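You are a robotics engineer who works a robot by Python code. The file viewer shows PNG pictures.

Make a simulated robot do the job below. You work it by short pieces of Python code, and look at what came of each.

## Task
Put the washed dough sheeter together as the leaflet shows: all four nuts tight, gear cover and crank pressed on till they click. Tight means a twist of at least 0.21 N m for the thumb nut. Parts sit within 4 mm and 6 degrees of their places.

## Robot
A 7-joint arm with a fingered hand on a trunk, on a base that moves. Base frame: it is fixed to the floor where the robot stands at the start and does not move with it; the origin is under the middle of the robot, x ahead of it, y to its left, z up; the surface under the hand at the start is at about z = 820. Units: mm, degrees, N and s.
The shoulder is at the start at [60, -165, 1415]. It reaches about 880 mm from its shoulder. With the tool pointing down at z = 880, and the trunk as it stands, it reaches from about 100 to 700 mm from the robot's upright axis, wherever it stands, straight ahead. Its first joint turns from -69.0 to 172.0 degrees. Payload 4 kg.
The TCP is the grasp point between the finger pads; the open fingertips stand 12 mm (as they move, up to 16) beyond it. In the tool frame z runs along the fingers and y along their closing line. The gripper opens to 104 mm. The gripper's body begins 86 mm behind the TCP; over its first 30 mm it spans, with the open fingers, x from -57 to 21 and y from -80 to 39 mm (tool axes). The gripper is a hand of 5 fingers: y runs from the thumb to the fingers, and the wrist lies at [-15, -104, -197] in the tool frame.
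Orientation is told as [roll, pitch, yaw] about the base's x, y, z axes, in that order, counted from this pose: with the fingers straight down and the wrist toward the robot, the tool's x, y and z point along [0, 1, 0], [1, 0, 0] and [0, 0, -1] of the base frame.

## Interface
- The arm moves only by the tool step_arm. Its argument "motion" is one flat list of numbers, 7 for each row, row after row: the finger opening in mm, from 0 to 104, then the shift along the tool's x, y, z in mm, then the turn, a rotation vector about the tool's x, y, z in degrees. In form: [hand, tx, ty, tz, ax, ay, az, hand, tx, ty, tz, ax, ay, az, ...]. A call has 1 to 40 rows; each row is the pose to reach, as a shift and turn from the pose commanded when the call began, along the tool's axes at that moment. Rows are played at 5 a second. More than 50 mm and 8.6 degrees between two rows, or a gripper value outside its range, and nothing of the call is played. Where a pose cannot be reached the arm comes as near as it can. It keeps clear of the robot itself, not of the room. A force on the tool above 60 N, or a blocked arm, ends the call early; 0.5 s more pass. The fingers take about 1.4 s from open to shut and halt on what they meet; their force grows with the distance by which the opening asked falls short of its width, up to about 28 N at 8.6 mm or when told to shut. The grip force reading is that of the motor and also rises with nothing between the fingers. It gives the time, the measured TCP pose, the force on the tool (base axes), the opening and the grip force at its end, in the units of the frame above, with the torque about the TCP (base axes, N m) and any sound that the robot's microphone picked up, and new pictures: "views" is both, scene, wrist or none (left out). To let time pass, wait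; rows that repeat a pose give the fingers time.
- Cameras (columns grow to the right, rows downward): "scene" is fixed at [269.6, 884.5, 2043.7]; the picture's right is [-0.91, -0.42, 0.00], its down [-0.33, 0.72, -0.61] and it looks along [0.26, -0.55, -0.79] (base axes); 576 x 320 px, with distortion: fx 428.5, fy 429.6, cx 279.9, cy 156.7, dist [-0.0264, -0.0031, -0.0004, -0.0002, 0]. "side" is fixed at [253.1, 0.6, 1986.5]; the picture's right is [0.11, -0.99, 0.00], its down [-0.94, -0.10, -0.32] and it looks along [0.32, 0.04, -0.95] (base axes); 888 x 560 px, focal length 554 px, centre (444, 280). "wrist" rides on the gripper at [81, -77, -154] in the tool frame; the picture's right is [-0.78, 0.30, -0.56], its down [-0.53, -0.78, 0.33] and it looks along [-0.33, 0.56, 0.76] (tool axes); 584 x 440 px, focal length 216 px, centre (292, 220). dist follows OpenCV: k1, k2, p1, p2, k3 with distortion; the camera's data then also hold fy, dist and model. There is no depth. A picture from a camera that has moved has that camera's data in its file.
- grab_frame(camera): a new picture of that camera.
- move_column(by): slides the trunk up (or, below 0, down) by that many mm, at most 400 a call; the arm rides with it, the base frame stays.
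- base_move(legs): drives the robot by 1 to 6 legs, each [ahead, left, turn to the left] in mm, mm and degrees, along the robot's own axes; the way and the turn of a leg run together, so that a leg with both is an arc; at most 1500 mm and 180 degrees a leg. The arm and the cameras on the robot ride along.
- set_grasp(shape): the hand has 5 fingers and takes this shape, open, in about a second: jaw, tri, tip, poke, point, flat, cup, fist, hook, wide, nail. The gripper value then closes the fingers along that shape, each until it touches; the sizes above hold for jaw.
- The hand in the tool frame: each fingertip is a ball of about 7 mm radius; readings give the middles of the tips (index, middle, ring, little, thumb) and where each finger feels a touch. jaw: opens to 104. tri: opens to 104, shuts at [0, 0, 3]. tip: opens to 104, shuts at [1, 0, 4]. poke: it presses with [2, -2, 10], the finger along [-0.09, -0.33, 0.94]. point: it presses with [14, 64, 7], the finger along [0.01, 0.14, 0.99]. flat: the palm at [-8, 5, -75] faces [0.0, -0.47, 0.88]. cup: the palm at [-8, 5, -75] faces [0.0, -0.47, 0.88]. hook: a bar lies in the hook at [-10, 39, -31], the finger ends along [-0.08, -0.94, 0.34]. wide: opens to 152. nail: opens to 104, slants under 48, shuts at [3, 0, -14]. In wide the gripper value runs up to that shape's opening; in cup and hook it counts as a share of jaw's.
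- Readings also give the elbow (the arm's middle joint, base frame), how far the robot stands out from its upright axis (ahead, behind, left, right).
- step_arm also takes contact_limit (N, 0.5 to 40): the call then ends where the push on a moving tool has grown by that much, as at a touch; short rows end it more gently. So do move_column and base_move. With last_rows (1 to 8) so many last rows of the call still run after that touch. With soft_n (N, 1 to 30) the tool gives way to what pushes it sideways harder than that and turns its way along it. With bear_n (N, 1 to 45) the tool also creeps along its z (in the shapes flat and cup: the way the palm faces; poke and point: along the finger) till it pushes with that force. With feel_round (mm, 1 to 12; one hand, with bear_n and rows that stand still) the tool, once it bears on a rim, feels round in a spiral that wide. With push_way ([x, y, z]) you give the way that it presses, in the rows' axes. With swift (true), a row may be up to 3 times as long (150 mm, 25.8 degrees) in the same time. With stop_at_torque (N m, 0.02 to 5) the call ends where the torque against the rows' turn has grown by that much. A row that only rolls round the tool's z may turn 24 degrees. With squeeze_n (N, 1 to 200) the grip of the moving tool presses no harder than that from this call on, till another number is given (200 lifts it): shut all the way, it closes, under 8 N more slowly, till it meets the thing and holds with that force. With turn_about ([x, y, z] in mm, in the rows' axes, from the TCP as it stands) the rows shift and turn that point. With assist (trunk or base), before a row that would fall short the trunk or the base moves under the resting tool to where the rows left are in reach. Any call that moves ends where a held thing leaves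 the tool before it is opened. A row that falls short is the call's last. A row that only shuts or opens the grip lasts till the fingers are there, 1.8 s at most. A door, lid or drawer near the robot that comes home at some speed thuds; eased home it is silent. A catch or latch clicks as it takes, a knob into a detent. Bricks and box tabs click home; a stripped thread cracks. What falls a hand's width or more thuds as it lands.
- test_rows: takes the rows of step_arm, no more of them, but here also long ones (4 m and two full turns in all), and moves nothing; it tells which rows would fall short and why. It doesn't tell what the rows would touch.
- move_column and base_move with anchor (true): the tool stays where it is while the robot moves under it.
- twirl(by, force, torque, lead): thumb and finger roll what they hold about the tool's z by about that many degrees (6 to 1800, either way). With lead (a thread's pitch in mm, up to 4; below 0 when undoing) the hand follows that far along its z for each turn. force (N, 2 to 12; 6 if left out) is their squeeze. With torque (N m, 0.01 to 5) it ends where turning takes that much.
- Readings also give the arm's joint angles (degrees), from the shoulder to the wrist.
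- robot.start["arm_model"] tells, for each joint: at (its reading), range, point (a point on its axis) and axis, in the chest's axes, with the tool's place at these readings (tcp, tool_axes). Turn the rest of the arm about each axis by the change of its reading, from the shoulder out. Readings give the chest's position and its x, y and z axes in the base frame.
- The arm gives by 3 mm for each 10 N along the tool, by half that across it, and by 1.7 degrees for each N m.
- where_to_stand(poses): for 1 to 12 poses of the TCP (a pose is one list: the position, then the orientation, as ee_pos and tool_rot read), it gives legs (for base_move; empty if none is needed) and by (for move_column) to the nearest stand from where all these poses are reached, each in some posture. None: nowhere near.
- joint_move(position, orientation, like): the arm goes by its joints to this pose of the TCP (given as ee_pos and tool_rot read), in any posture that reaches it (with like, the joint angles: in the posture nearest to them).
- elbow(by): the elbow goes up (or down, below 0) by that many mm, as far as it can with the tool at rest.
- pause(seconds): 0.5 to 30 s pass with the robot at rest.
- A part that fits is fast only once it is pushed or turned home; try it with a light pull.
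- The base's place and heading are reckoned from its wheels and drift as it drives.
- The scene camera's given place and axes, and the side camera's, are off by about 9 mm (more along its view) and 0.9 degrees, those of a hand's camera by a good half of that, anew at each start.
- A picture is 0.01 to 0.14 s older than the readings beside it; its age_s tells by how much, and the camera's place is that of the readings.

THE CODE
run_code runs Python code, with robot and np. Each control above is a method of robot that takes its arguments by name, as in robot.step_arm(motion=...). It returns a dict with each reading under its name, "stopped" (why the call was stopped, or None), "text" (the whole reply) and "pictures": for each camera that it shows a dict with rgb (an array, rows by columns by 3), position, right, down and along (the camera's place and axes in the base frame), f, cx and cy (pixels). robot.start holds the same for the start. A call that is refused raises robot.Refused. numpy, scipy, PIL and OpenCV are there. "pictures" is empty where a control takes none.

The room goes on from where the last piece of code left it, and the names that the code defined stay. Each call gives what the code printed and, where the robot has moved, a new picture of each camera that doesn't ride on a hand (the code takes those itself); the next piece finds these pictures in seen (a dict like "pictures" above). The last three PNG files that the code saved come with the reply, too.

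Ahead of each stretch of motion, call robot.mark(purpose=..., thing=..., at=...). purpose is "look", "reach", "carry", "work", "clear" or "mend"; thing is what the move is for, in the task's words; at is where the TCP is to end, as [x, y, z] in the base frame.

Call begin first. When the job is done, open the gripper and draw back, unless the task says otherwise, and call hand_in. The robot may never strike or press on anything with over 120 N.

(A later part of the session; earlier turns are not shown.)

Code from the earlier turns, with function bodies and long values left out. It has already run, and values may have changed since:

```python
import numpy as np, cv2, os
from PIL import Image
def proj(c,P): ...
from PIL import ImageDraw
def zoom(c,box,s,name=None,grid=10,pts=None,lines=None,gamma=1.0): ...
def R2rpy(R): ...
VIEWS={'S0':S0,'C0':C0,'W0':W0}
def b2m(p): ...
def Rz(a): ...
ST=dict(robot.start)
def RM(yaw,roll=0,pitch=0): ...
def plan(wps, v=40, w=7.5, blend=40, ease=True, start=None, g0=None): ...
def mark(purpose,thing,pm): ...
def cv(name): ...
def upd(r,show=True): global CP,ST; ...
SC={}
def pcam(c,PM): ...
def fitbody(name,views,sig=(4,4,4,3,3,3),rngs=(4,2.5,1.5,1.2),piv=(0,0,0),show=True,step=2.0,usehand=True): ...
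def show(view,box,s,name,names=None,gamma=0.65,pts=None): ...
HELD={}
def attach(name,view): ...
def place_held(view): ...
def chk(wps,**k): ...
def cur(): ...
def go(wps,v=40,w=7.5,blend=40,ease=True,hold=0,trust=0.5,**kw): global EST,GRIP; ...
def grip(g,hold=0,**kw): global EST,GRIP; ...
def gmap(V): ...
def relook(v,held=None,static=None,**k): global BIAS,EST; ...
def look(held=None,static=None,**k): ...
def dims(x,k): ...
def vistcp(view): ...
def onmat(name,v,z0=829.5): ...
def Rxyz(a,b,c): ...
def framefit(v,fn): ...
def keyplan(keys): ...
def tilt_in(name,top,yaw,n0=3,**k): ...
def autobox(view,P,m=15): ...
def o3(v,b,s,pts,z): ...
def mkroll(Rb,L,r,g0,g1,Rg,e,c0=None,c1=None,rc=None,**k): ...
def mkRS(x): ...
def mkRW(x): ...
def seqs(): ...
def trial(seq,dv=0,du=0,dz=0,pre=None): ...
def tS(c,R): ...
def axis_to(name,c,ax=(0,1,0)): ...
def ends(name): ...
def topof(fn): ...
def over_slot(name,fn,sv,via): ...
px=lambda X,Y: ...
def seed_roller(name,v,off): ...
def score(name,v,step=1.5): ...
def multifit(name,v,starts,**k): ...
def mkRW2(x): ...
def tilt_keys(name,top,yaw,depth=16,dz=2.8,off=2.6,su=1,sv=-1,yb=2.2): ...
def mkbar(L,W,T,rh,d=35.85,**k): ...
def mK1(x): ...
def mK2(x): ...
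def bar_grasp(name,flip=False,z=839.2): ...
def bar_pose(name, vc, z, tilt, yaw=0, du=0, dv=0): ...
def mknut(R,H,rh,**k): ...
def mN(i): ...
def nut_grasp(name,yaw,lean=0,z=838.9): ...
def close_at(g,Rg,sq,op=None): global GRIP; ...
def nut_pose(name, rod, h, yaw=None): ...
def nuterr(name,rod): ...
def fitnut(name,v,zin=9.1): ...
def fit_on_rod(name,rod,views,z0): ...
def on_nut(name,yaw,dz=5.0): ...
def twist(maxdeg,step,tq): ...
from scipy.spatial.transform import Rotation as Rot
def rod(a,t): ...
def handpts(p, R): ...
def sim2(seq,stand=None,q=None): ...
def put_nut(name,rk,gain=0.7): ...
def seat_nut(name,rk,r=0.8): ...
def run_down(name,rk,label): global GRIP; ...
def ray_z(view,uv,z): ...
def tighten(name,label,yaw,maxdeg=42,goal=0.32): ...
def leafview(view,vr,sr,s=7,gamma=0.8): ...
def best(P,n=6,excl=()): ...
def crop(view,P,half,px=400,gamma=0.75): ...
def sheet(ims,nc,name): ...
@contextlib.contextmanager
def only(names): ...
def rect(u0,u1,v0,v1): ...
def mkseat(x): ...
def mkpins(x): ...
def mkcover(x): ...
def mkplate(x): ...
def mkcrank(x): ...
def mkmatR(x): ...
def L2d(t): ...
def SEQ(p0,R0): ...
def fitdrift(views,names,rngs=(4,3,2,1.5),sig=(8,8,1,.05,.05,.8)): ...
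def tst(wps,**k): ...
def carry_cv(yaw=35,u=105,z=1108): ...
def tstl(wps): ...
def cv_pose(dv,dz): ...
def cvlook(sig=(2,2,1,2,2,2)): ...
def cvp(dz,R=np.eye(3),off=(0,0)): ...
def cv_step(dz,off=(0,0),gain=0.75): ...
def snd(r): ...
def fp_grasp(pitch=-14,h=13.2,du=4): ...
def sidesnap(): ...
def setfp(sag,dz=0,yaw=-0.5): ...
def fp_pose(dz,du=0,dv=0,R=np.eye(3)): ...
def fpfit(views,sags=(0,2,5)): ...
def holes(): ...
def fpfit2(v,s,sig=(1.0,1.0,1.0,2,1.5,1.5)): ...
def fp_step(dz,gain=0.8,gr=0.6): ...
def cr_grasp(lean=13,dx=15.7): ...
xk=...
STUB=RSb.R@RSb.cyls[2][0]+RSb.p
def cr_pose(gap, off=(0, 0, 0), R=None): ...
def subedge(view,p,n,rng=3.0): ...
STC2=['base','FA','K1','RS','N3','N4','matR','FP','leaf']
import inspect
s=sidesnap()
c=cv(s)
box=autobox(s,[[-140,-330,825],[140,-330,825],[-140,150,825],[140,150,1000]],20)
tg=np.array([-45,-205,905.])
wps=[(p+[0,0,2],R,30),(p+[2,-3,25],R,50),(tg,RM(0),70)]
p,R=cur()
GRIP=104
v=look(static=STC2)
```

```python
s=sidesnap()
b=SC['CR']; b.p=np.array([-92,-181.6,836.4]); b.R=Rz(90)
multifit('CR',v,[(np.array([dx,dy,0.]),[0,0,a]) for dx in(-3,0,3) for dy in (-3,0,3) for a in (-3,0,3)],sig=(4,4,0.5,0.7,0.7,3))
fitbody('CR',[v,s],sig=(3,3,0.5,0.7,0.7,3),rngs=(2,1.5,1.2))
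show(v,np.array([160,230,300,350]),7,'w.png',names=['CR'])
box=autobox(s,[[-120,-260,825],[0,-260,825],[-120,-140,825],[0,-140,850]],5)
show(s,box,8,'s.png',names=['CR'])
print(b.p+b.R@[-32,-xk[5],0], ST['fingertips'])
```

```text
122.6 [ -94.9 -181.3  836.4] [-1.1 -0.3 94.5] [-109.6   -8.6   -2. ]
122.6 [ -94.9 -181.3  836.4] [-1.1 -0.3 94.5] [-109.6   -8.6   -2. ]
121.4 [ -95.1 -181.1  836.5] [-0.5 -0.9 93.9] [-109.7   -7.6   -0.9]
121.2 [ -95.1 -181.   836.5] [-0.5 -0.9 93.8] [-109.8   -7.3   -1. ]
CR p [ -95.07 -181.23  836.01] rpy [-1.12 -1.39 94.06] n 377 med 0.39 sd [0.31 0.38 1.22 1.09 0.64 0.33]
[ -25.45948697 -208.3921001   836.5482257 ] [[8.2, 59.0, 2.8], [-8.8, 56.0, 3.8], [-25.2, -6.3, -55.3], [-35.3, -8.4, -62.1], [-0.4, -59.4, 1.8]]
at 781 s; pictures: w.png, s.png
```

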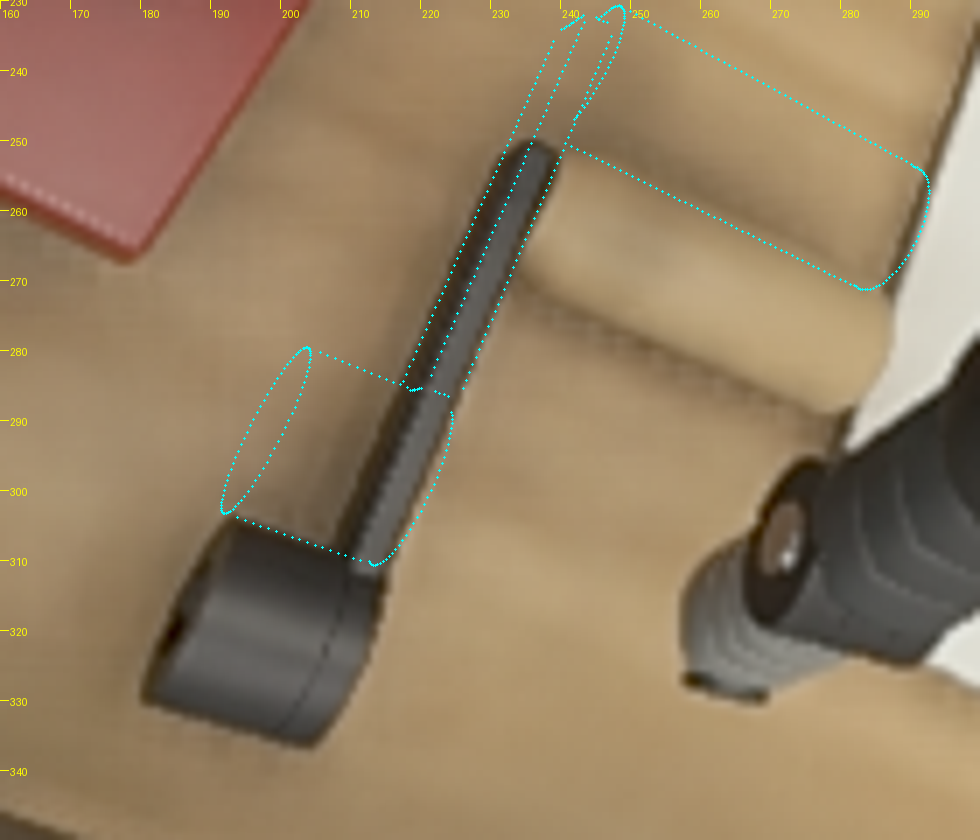

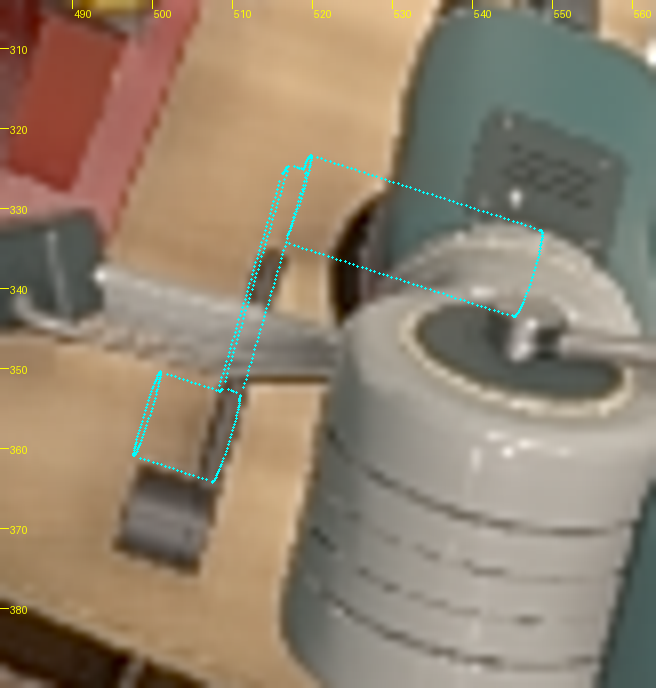

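```python
b=SC['CR']; b.p=np.array([-117,-183,836.4]); b.R=Rz(93)
multifit('CR',v,[(np.array([dx,dy,0.]),[0,0,a]) for dx in(-2,0,2) for dy in (-2,0,2) for a in (-2,0,2)],sig=(4,4,0.5,0.7,0.7,3))
fitbody('CR',[v],sig=(3,3,0.5,0.7,0.7,3),rngs=(2,1.5,1.2))
show(v,np.array([160,230,300,350]),7,'w.png',names=['CR'])
show(s,autobox(s,[[-140,-260,825],[-20,-260,825],[-140,-140,825],[-20,-140,850]],5),8,'s.png',names=['CR'])
b=SC['CR'];print(b.p+b.R@[-32,-xk[5],0])
```

```text
260.7 [-117.9 -183.5  836.4] [ 0.3 -0.1 94.7] [-109.6   -9.     0.5]
260.4 [-117.9 -183.5  836.4] [ 0.4 -0.1 94.7] [-109.6   -8.9    0.8]
260.4 [-117.9 -183.5  836.4] [ 0.4 -0.1 94.7] [-109.6   -8.9    0.8]
260.2 [-117.9 -183.5  836.4] [ 0.4 -0.1 94.6] [-109.6   -8.9    0.8]
CR p [-117.9  -183.53  836.4 ] rpy [ 0.54 -0.13 94.63] n 281 med 0.27 sd [0.16 0.19 0.47 0.54 0.58 0.19]
[ -48.01731138 -209.97120567  835.68903705]
at 781 s; pictures: w.png, s.png
```

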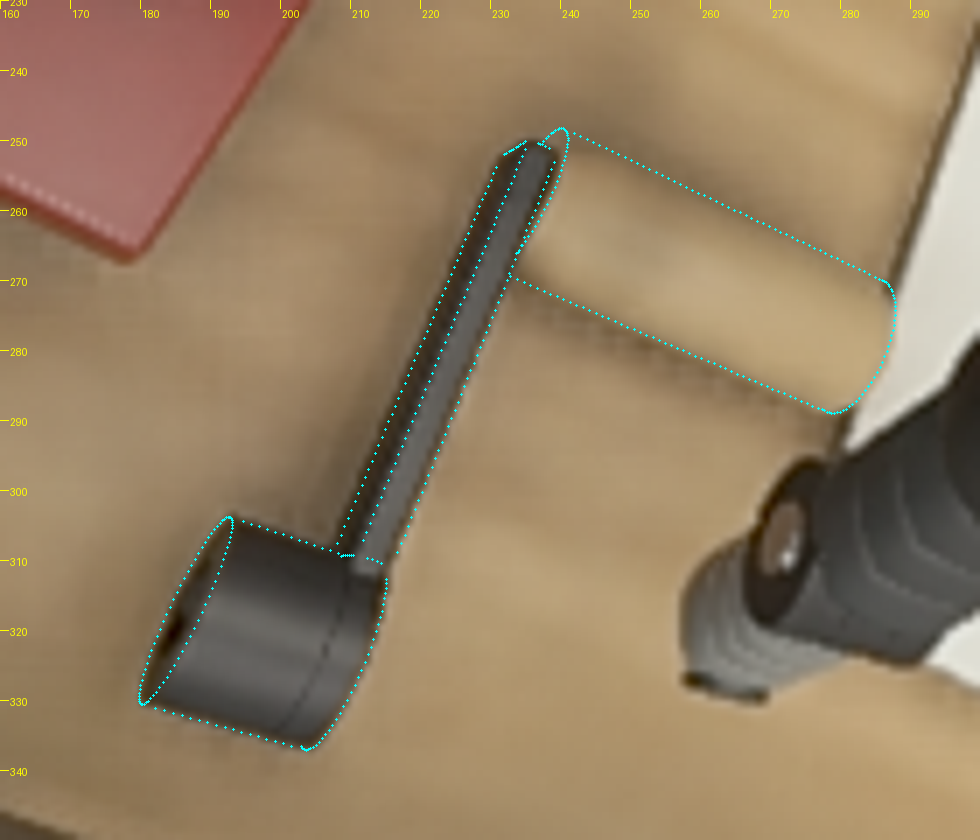

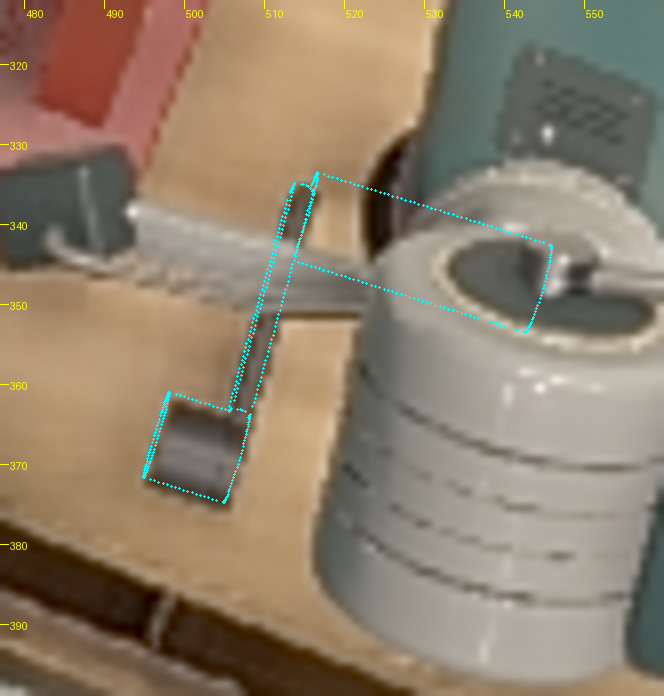

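```python
b=SC['CR']; yw=4.6; Rg=RM(yw)
hc=b.p+b.R@[-22,-xk[5],0]
g=np.array([hc[0],hc[1],838.5]); print(g)
mark('reach','crank',g)
wps=[(g+[0,0,32],Rg,56),(g+[0,0,6],Rg,46)]
chk(wps,v=22)
r=go(wps,v=22,w=6,blend=12,contact_limit=None) if False else go(wps,v=22,w=6,blend=12,hold=1)
v=look(static=STC2)
print(ST['fingertips'])
fitbody('CR',[v],sig=(2,2,0.3,0.4,0.4,2),rngs=(2,1.5,1.2))
show(v,np.array([130,200,330,400]),5,'w.png',names=['CR'])
p,R=cur(); print(np.round(np.array(ST['fingertips'])@R.T+p,1))
```

```text
[ -48.82520758 -200.00391803  838.5       ]
rows 5 err 0 clear 73 lim 15 [ 29  52 -86 121  -5 -75  98] | every row is in reach
t 782.8 stop None | M [ -50.4 -200.7  842.7] [ 0.2 -0.2  4.7] F [-0.5 -0.1  0.4] T [ 0.02  0.02 -0.02] gap 44.7 gf 0.0 q [ 32  52 -89 121  -5 -76 100] elb [-148 -524 1151] {}
W190 cam [-0.45  1.83 -1.83  0.12  0.07  0.18] n 329 med 0.21
  vis TCP [ -50.3 -200.1  843.7] [0.14, -0.07, 4.73] vis-read [-0.6  0.4  0.5]
[[9.2, 30.7, 4.1], [-8.5, 29.9, 4.0], [-24.6, -7.9, -54.9], [-37.1, -8.0, -61.6], [0.0, -29.0, 2.7]]
CR p [-118.75 -183.76  836.37] rpy [ 1.56 -0.4  94.74] n 248 med 0.24 sd [0.14 0.15 0.3  0.58 0.42 0.19]
[[ -20.4 -188.4  839.7]
 [ -19.8 -206.1  839.8]
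 [ -56.2 -225.4  898.6]
 [ -55.2 -237.9  905.2]
 [ -79.2 -202.5  841. ]]
at 783 s; pictures: scene, side, w.png
```

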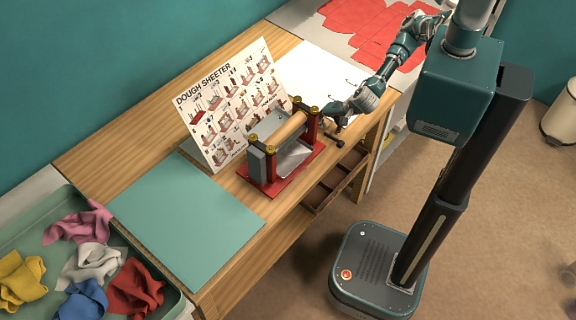

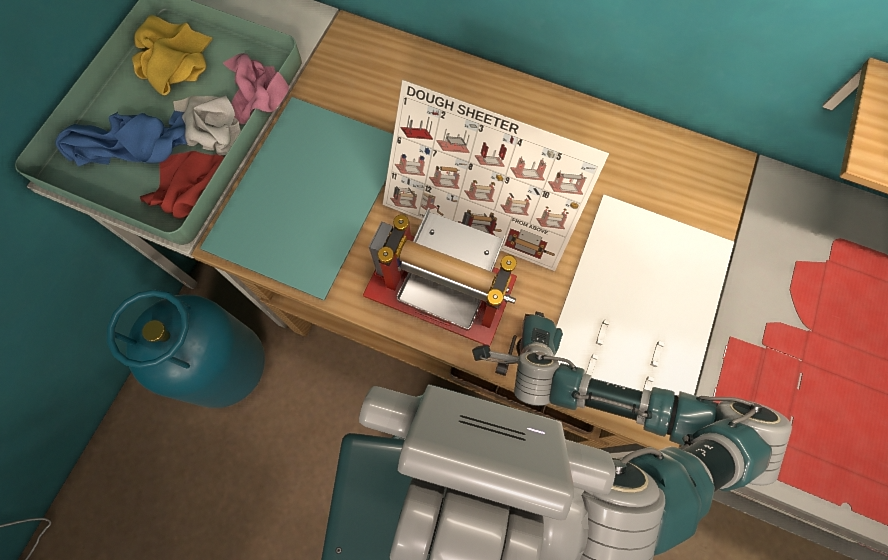

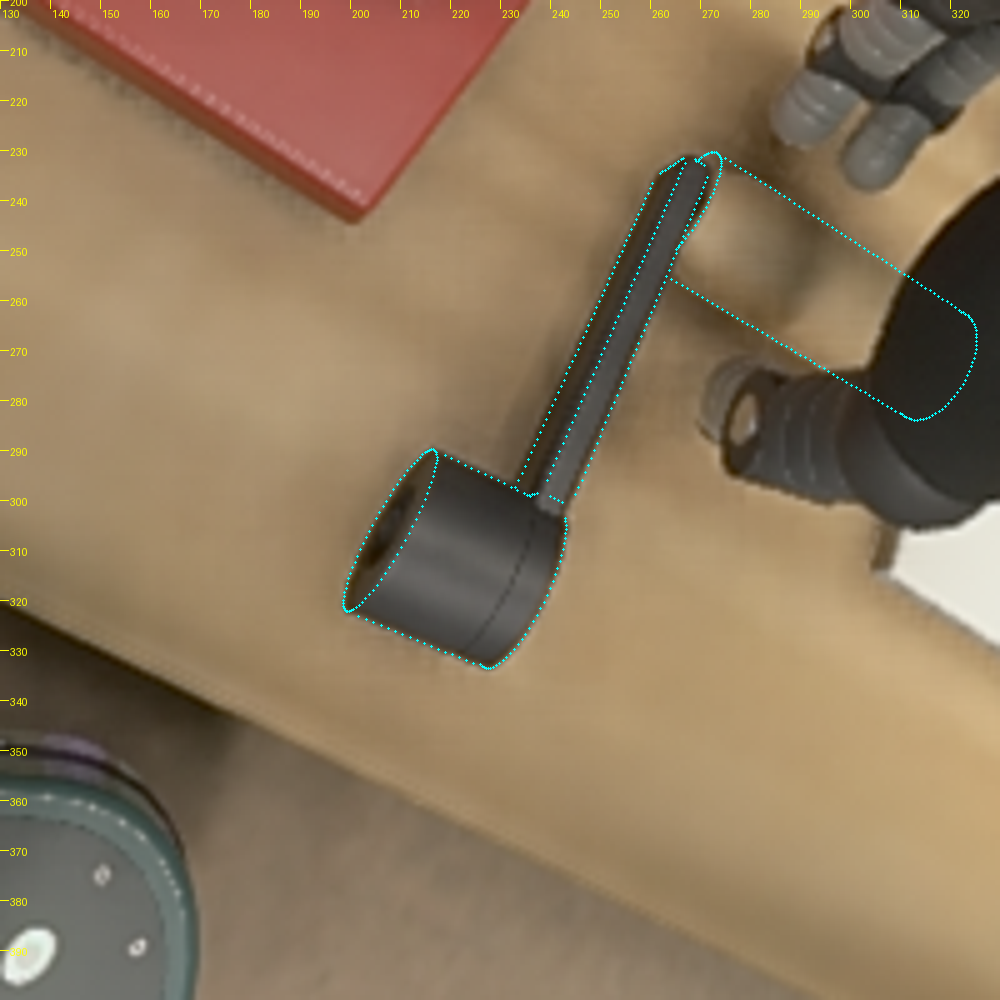

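```python
b=SC['CR']; hc=b.p+b.R@[-24,-xk[5],0]; g=np.array([hc[0],hc[1],838.0]); Rg=RM(4.7)
r=close_at(g,Rg,18,40)
v=look(static=STC2)
print(ST['fingertips'],ST.get('touch'))
fitbody('CR',[v],sig=(2,2,1,2,2,3),rngs=(3,2,1.5,1.2))
show(v,np.array([150,200,330,380]),5.5,'w.png',names=['CR'])
p,R=cur(); b=SC['CR']; print(np.round((np.array(ST['fingertips'])@R.T+p-b.p)@b.R+[0,xk[5],0],1))
```

```text
t 784.8 stop None | M [ -49.2 -202.5  838.4] [ 0.3 -0.3  4.7] F [ 0.7  0.2 -0.1] T [ 0.01  0.01 -0.01] gap 19.8 gf 18.3 q [ 31  52 -89 120  -5 -75 100] elb [-149 -525 1148] {'mean force': [0.27, 0.12, 0.09], 'touch': [[9.2, 11.4, 4.0], [-9.6, 11.2, 3.7], None, None, [0.3, -11.6, 3.2]]}
W191 cam [ 0.18  0.76 -2.55  0.21 -0.01  0.19] n 304 med 0.19
  vis TCP [ -49.5 -202.4  839.6] [0.16, 0.01, 4.74] vis-read [-0.9  0.3  1.3]
[[8.8, 14.4, 3.9], [-9.6, 14.6, 2.7], [-25.5, -7.0, -58.3], [-36.1, -8.2, -65.5], [-0.4, -16.8, 1.9]] [[9.2, 11.4, 4.0], [-9.6, 11.2, 3.7], None, None, [0.3, -11.6, 3.2]]
CR p [-120.3  -185.31  836.94] rpy [ 1.58 -0.69 95.71] n 215 med 0.23 sd [0.2  0.3  1.05 0.81 0.79 0.25]
[[-15.5 -15.8   1.2]
 [-33.9 -15.6   2.6]
 [-48.9   7.9  63.1]
 [-59.4   9.5  70.4]
 [-24.2  15.6   2.5]]
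at 785 s; pictures: scene, side, w.png
```

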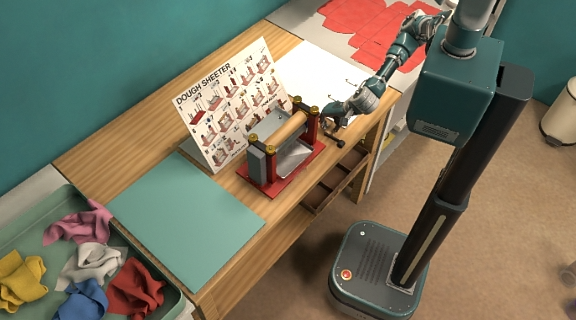

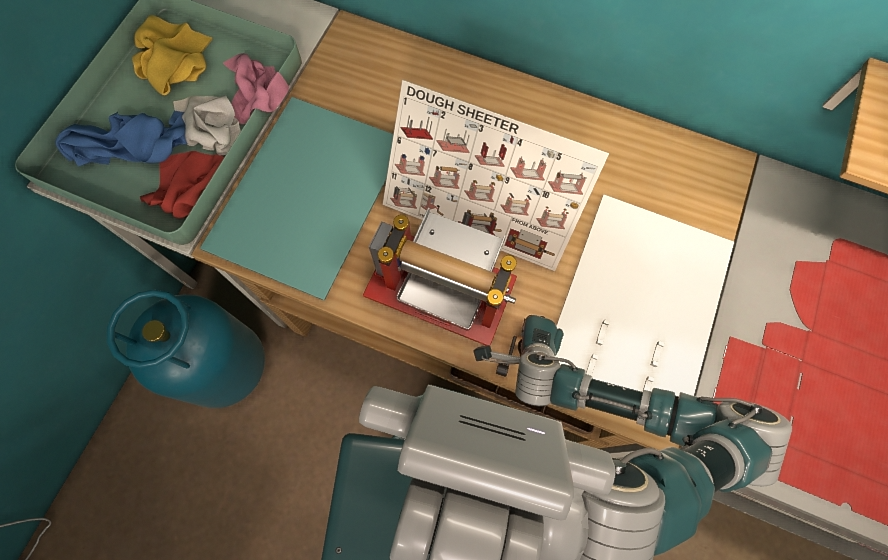

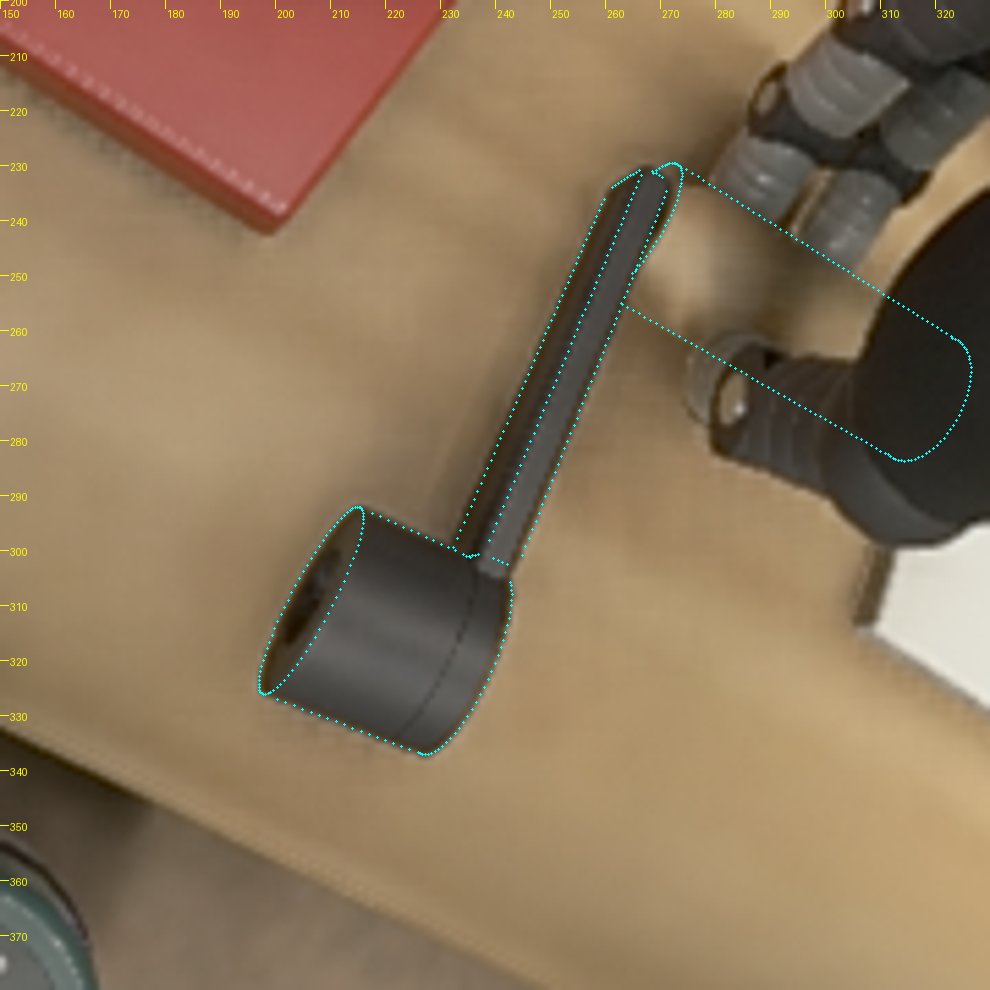

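```python
attach('CR',v)
print(np.round(HELD['CR'][0],1))
Ry=lambda a:Rot.from_euler('y',a,degrees=True).as_matrix()
RT=Ry(25)@Rz(90)
hp,hR=cr_pose(12,R=RT); print(np.round(hp,1),np.round(R2rpy(hR),1))
p,R=cur()
w1=p+[12,-3,42]
wps=[(w1,R),(np.array([10,hp[1]-4,900]),Rot.from_matrix([R,hR]).mean().as_matrix()),(hp,hR)]
chk(wps,v=25,w=5)
sim2([('carry',wps),('push',[(hp+[0,26,0],hR)])])
for a,B,_ in plan(wps,v=25,w=5):
    cam=a+B@[81,-77,-154]; print(np.round(a),'cam',np.round(cam),'d nut',np.round(min(np.hypot(max(0,np.hypot(cam[0]-u_,cam[1]+110.5)-14.5),max(0,cam[2]-1011)) for u_ in(-36.5,34.6))))
H0={k:(a.copy(),B.copy()) for k,(a,B) in HELD.items()}; tool0=(R.T@(SC['CR'].p-p),R.T@SC['CR'].R)
mark('carry','crank',hp)
r=go([(w1,R)],v=14)
v=look(static=STC2)
print(ST['fingertips'],ST.get('touch'))
fitbody('CR',[v],sig=(2,2,2,3,3,3),rngs=(3,2,1.5,1.2))
show(v,np.array([150,200,330,380]),5.5,'w.png',names=['CR'])
p,R=cur(); b=SC['CR']; print(np.round((np.array(ST['fingertips'])@R.T+p-b.p)@b.R+[0,xk[5],0],1))
```

```text
[-41.5  71.5 154.6]
[  65.5 -204.9  891.2] [-1.  23.4 -1.1]
rows 9 err 0 clear 71 lim 19 [ 49  49 -76 101  47 -74  71] | every row is in reach
 carry  err    0 clear   71 lim  19 leaf arm 115 hand  59 cam 159 [ 50  49 -77 101  48 -73  72] [ -87 -496 1194]
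 push   err    0 clear   49 lim  40 leaf arm 115 hand  59 cam 159 [ 50  45 -77 100  47 -75  73] [ -78 -476 1186]
[ -47. -203.  848.] cam [-130. -129. 1002.] d nut 81.0
[ -42. -204.  865.] cam [-126. -130. 1019.] d nut 77.0
[ -32. -206.  881.] cam [-112. -131. 1037.] d nut 69.0
[ -16. -207.  890.] cam [ -83. -130. 1051.] d nut 54.0
[   2. -208.  896.] cam [ -52. -129. 1060.] d nut 50.0
[  21. -208.  897.] cam [ -19. -127. 1065.] d nut 55.0
[  41. -207.  895.] cam [  15. -125. 1065.] d nut 55.0
[  57. -206.  892.] cam [  43. -122. 1063.] d nut 52.0
[  65. -205.  891.] cam [  57. -121. 1062.] d nut 52.0
t 786.2 stop None | M [ -36.6 -205.6  880. ] [0.  0.1 4.6] F [ 0.3 -0.4 -1.4] T [-0.04 -0.02  0.01] gap 18.1 gf 17.9 q [ 34  55 -86 126   1 -78  96] elb [-143 -536 1170] {'touch': [[8.5, 11.8, 4.4], [-9.2, 11.3, 4.1], None, None, [0.6, -11.8, 2.4]]}
W192 cam [ 0.97  1.49 -1.54  0.08  0.08  0.14] n 462 med 0.27
  vis TCP [ -36.3 -206.1  879.7] [0.01, 0.24, 4.69] vis-read [-0.5 -0.3  0.5]
[[8.8, 14.4, 3.9], [-9.6, 14.6, 2.7], [-25.5, -4.9, -64.5], [-36.8, -4.9, -69.8], [-0.4, -16.8, 1.9]] [[8.5, 11.8, 4.4], [-9.2, 11.3, 4.1], None, None, [0.6, -11.8, 2.4]]
CR p [-107.25 -189.23  877.14] rpy [ 2.51 -0.27 95.75] n 211 med 0.25 sd [0.18 0.32 1.06 0.84 0.88 0.27]
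[[-15.4 -15.9   2.4]
 [-33.8 -15.7   3.6]
 [-49.    6.8  70.1]
 [-60.3   7.2  75.4]
 [-24.   15.6   3.1]]
at 786 s; pictures: scene, side, w.png
```

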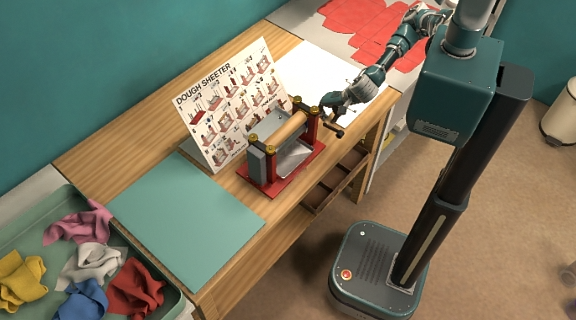

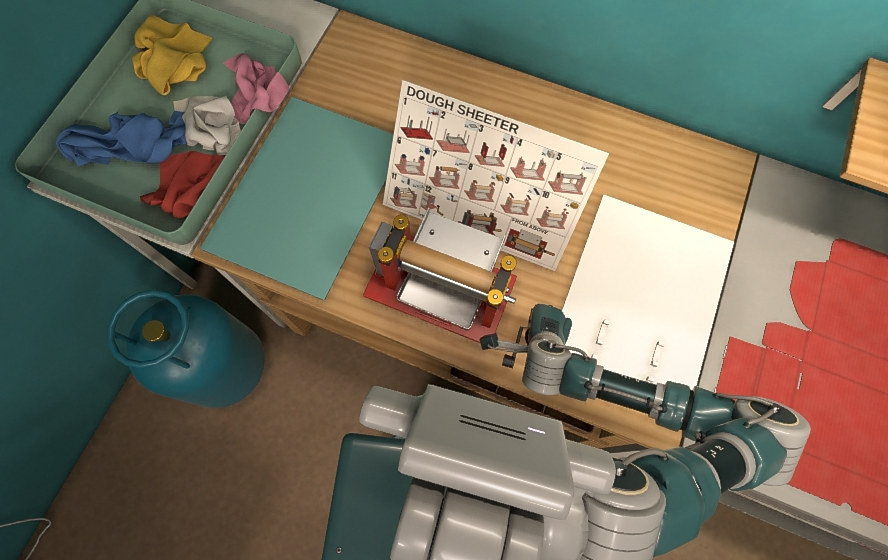

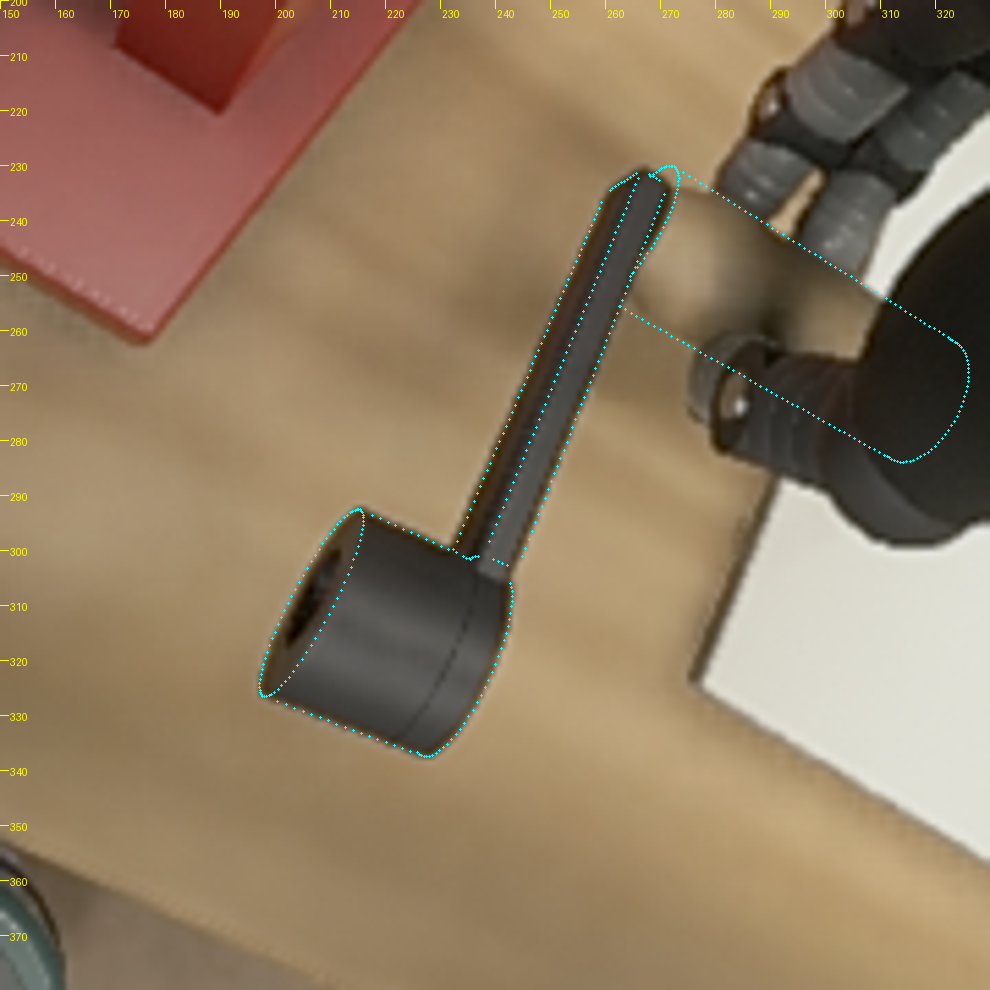

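```python
b=SC['CR']; b.p=np.array([-120.3,-185.3,836.4]); b.R=Rz(95.7)
fitbody('CR',['W191'],sig=(2,2,0.2,0.3,0.3,3),rngs=(2,1.5,1.2)); attach('CR','W191'); HREF=(HELD['CR'][0].copy(),HELD['CR'][1].copy())
place_held('W192'); fitbody('CR',['W192'],sig=(1,1,0.4,0.5,0.5,1),rngs=(1.5,1.2)); attach('CR','W192')
print(np.round(HREF[0],2),np.round(HELD['CR'][0],2))
hp,hR=cr_pose(10,R=RT); print(np.round(hp,1),np.round(R2rpy(hR),1))
p,R=cur()
wps=[(np.array([8,hp[1]-4,898]),Rot.from_matrix([R,hR]).mean().as_matrix()),(hp,hR)]
r=go(wps,v=22,w=4.5,hold=2)
v=look(static=STC2); s=sidesnap()
print(ST['fingertips'],ST.get('touch'))
fitbody('CR',[v],sig=(1,1,0.6,0.7,0.7,1),rngs=(2,1.5,1.2))
b=SC['CR']; print('socket-stub',np.round(b.p+b.R@[xk[4],0,0]-STUB,2),'axis',np.round(b.R[:,0],3))
show(v,np.array([150,220,330,400]),5.5,'w.png',names=['CR','RS'])
show(s,autobox(s,[STUB+[-30,-50,0],STUB+[70,-50,0],STUB+[-30,30,0],STUB+[70,30,0]],5),11,'s.png',names=['CR','RS'])
```

```text
CR p [-120.25 -185.47  836.41] rpy [ 0.73 -0.27 95.93] n 216 med 0.25 sd [0.15 0.13 0.2  0.58 0.69 0.23]
CR p [-107.18 -189.31  876.77] rpy [ 1.37 -0.22 96.02] n 204 med 0.23 sd [0.14 0.17 0.38 0.45 0.67 0.23]
[-41.62  71.75 155.11] [-41.55  71.93 155.08]
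[  65.4 -203.1  891.1] [-0.8 23.9 -1.4]
t 788.3 stop None | M [  65.7 -202.3  892.2] [-0.9 23.5 -1.2] F [-0.6  0.5 -0.5] T [-0.   -0.03  0.01] gap 16.8 gf 18.3 q [ 50  49 -77 101  47 -74  72] elb [ -85 -492 1194] {'mean force': [0.44, -0.28, -0.91], 'touch': [[9.6, 11.2, 4.6], [-9.5, 11.0, 3.8], None, None, [0.9, -12.5, 3.8]]}
W193 cam [ 0.41  3.39 -1.7  -0.16  0.01  0.15] n 422 med 0.33
  vis TCP [  65.2 -202.6  892.1] [-0.76, 23.45, -1.0] vis-read [-1.2 -0.4  0.6]
[[8.8, 14.4, 3.9], [-9.6, 14.6, 2.7], [-24.9, -5.0, -65.9], [-36.2, -4.5, -71.3], [0.9, -16.8, 2.8]] [[9.6, 11.2, 4.6], [-9.5, 11.0, 3.8], None, None, [0.9, -12.5, 3.8]]
CR p [   1.88 -178.95  916.31] rpy [27.01  0.14 90.66] n 158 med 0.32 sd [0.29 0.31 0.71 0.78 0.86 0.41]
socket-stub [  0.41 -10.03   0.44] axis [-0.012  1.    -0.002]
at 788 s; pictures: scene, side, w.png, s.png
```

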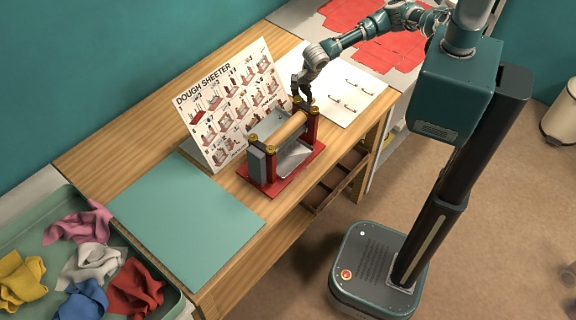

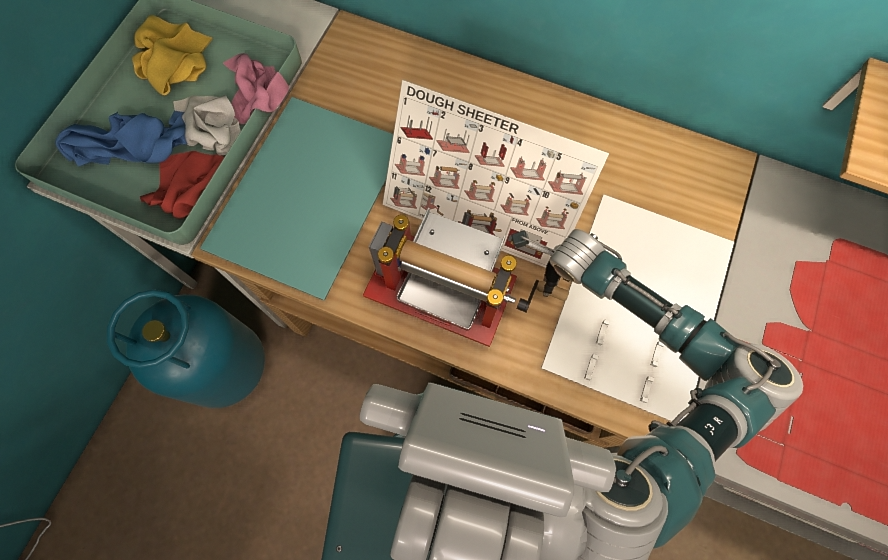

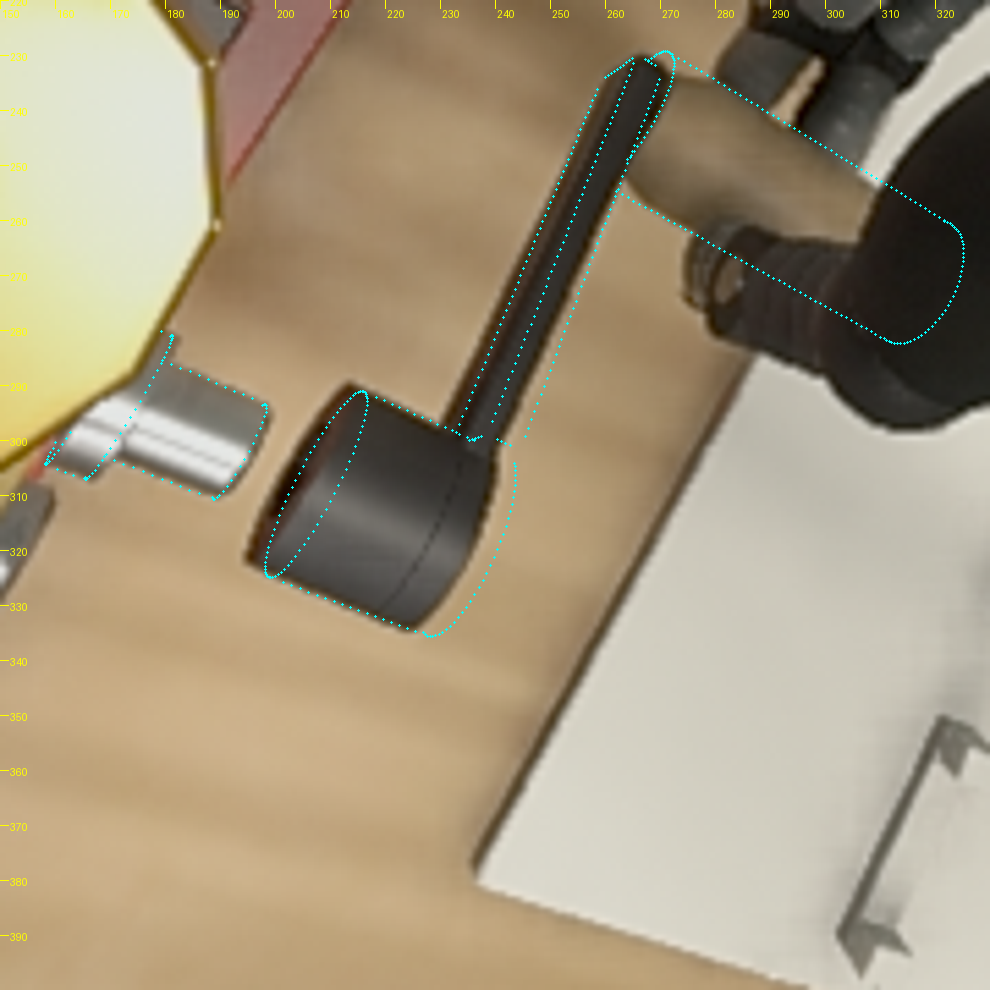

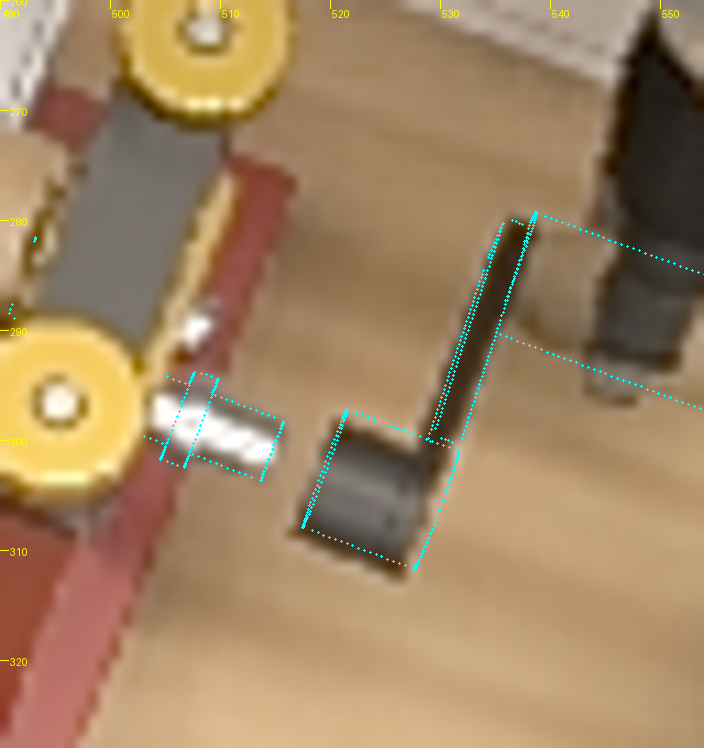

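```python
b=SC['CR']; p0_,R0c=b.p.copy(),b.R.copy()
b.p=p0_+[-0.3,2.7,-1.5]; b.R=Rz(-2.3)@R0c
fitbody('CR',[v],sig=(3,3,3,3,3,3),rngs=(2.5,2,1.5,1.2))
b=SC['CR']; print('wrist only: socket-stub',np.round(b.p+b.R@[xk[4],0,0]-STUB,2),'axis',np.round(b.R[:,0],3))
fitbody('CR',[v,s],sig=(3,3,3,3,3,3),rngs=(2,1.5,1.2),step=1.2)
b=SC['CR']; print('both: socket-stub',np.round(b.p+b.R@[xk[4],0,0]-STUB,2),'axis',np.round(b.R[:,0],3))
show(v,np.array([150,220,330,400]),5.5,'w.png',names=['CR','RS'])
box=autobox(s,[STUB+[-30,-50,0],STUB+[70,-50,0],STUB+[-30,30,0],STUB+[70,30,0]],5)
show(s,box,13,'s.png',names=['CR','RS','N3','N4'])
zoom(cv(s),box,13,'s2.png',gamma=1.0)
p,R=cur(); print(np.round((np.array(ST['fingertips'])@R.T+p-b.p)@b.R+[0,xk[5],0],1))
```

```text
CR p [   1.21 -176.7   915.46] rpy [25.51  1.98 89.5 ] n 210 med 0.29 sd [0.42 0.35 1.2  0.79 1.11 0.41]
wrist only: socket-stub [ 0.16 -7.78 -1.1 ] axis [ 0.009  0.999 -0.035]
CR p [   0.34 -177.41  912.86] rpy [23.88  1.75 89.33] n 996 med 0.24 sd [0.18 0.12 0.47 0.45 0.52 0.17]
both: socket-stub [-0.64 -8.49 -3.62] axis [ 0.012  0.999 -0.031]
[[-14.8 -15.1   3.1]
 [-33.3 -15.4   4. ]
 [-49.9   4.6  72.2]
 [-61.2   4.   77.4]
 [-23.   16.    3.8]]
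at 788 s; pictures: w.png, s.png, s2.png
```

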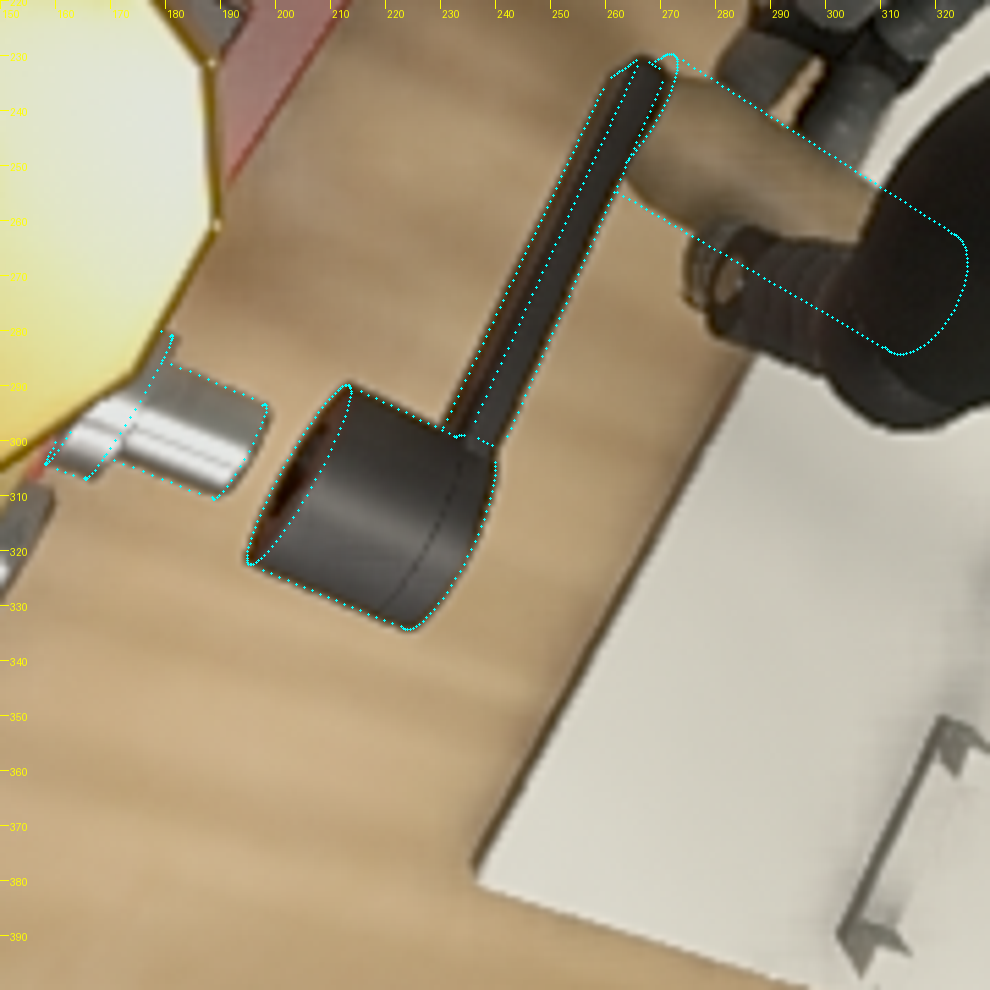

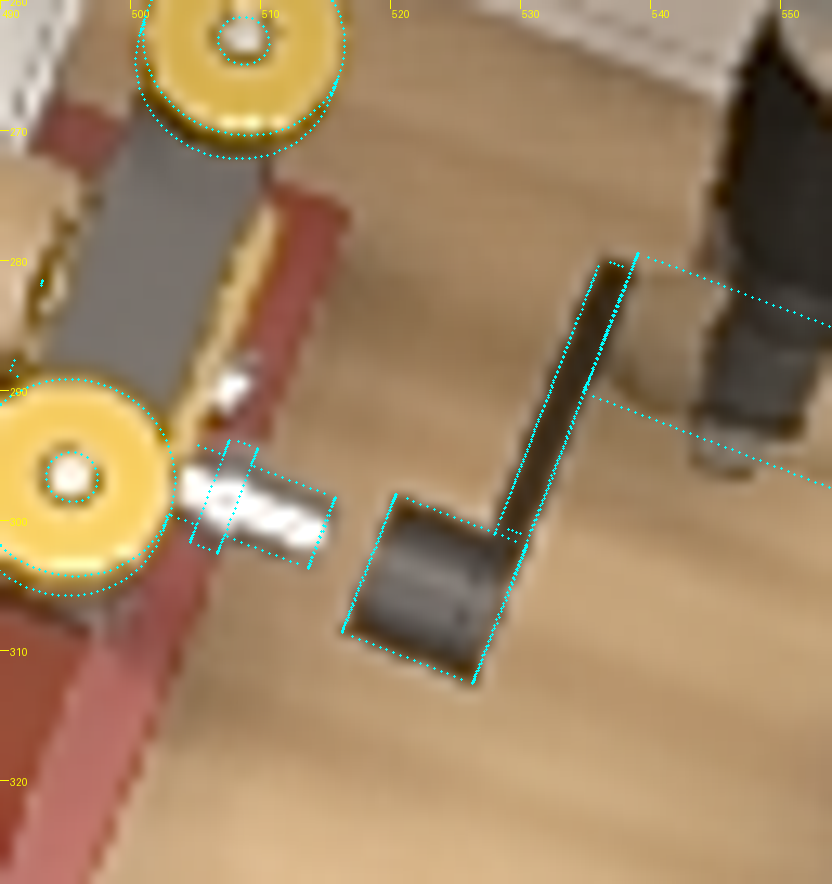

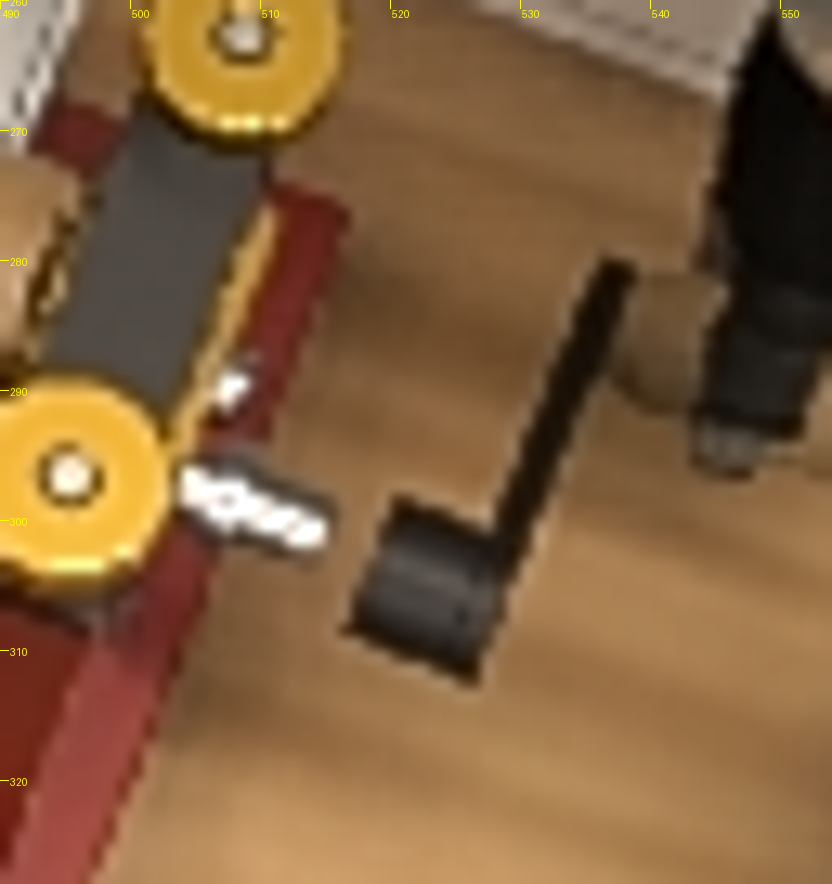

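```python
from scipy.ndimage import map_coordinates
import matplotlib; matplotlib.use('Agg'); import matplotlib.pyplot as plt
def prof(view,v0,v1,half=17,P0=STUB):
    c=cv(view); o=b2m(c['position']); d=np.array([P0[0]-o[0],0,P0[2]-o[2]]); d/=np.linalg.norm(d); n=np.array([-d[2],0,d[0]])
    t=np.arange(-half,half+.01,0.1); vs=np.linspace(v0,v1,25)
    P=np.array([[P0[0],vv,P0[2]] for vv in vs])[:,None]+t[None,:,None]*n
    uv=pcam(c,P.reshape(-1,3)); img=c['f32'] if 'f32' in c else c['rgb'].astype(np.float32)
    I=np.stack([map_coordinates(img[...,k],[uv[:,1]-0.5,uv[:,0]-0.5],order=3) for k in range(3)],-1).reshape(len(vs),len(t),3).mean(0)
    return t,I,n,d
def plots(views,vh):
    fig,ax=plt.subplots(len(views),2,figsize=(14,4.5*len(views)))
    for i,w in enumerate(views):
        for j,(a,b_) in enumerate([(-145,-137),vh]):
            t,I,n,d=prof(w,a,b_); ax[i,j].plot(t,I[:,0],'r',t,I[:,1],'g',t,I[:,2],'b',t,(I[:,0]-I[:,2])*2,'k'); ax[i,j].grid(); ax[i,j].set_xticks(range(-16,17,2)); ax[i,j].set_title('%s %s n=%s'%(w,['stub','hub'][j],np.round(n,2)))
    plt.tight_layout(); plt.savefig('p.png',dpi=80); plt.close()
plots([v,s],(-168,-159))
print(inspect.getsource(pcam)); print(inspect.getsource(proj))
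```

```text
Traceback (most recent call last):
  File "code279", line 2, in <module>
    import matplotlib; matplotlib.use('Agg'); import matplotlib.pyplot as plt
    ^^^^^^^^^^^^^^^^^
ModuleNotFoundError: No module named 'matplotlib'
at 788 s; pictures: none, as the robot has not moved
```

```python
def prof(view,v0,v1,half=17,P0=STUB):
    c=cv(view); o=b2m(c['position']); d=np.array([P0[0]-o[0],0,P0[2]-o[2]]); d/=np.linalg.norm(d); n=np.array([-d[2],0,d[0]])
    t=np.arange(-half,half+.01,0.1); vs=np.linspace(v0,v1,25)
    P=np.array([[P0[0],vv,P0[2]] for vv in vs])[:,None]+t[None,:,None]*n
    uv=pcam(c,P.reshape(-1,3)); img=c['f32'] if 'f32' in c else c['rgb'].astype(np.float32)
    I=np.stack([map_coordinates(img[...,k],[uv[:,1]-0.5,uv[:,0]-0.5],order=3) for k in range(3)],-1).reshape(len(vs),len(t),3).mean(0)
    return t,I,n,d
def plots(views,vh,vs=(-145,-137)):
    ims=[]
    for w in views:
        for j,(a,b_) in enumerate([vs,vh]):
            t,I,n,d=prof(w,a,b_); im=Image.new('RGB',(680,400),'white'); D=ImageDraw.Draw(im)
            for x in range(-16,17,1): D.line([((x+17)*20,0),((x+17)*20,400)],fill=(220,220,220) if x else (120,120,120)); D.text(((x+17)*20-5,388),str(x),fill='black')
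            for y,col in ((I[:,0],'red'),(I[:,1],'green'),(I[:,2],'blue'),((I[:,0]-I[:,2])*2,'black')): D.line([((a_+17)*20,385-yy*1.45) for a_,yy in zip(t,y)],fill=col,width=2)
            D.text((5,5),'%s %s n=%s'%(w,['stub','hub'][j],np.round(n,2)),fill='black'); ims.append(im)
            y=I[:,0]-I[:,2]; ed=[]
            for sg in(-1,1):
                r0=[5.8,11.4][j]; out=np.median(y[(sg*t>r0+3)&(sg*t<r0+5.5)]); ins=np.median(y[np.abs(t)<r0-3]); m=(out+ins)/2
                k=[i for i in range(len(t)-1) if (y[i]-m)*(y[i+1]-m)<=0 and abs(sg*t[i]-r0)<3.5]
                ed.append(np.mean(t[k]) if k else np.nan)
            print(w,['stub','hub'][j],np.round(ed,2),'mid %.2f r %.2f'%(np.mean(ed),(ed[1]-ed[0])/2),np.round(n,3))
    sheet(ims,2,'p.png')
plots([v,s],(-168,-159))
```

```text
W193 stub [-5.5  5.6] mid 0.05 r 5.55 [ 0.953  0.    -0.303]
W193 hub [-11.1  11.8] mid 0.35 r 11.45 [ 0.953  0.    -0.303]
S212 stub [-5.3  5.5] mid 0.10 r 5.40 [0.949 0.    0.316]
S212 hub [-12.9   9.4] mid -1.75 r 11.15 [0.949 0.    0.316]
at 788 s; pictures: p.png
```

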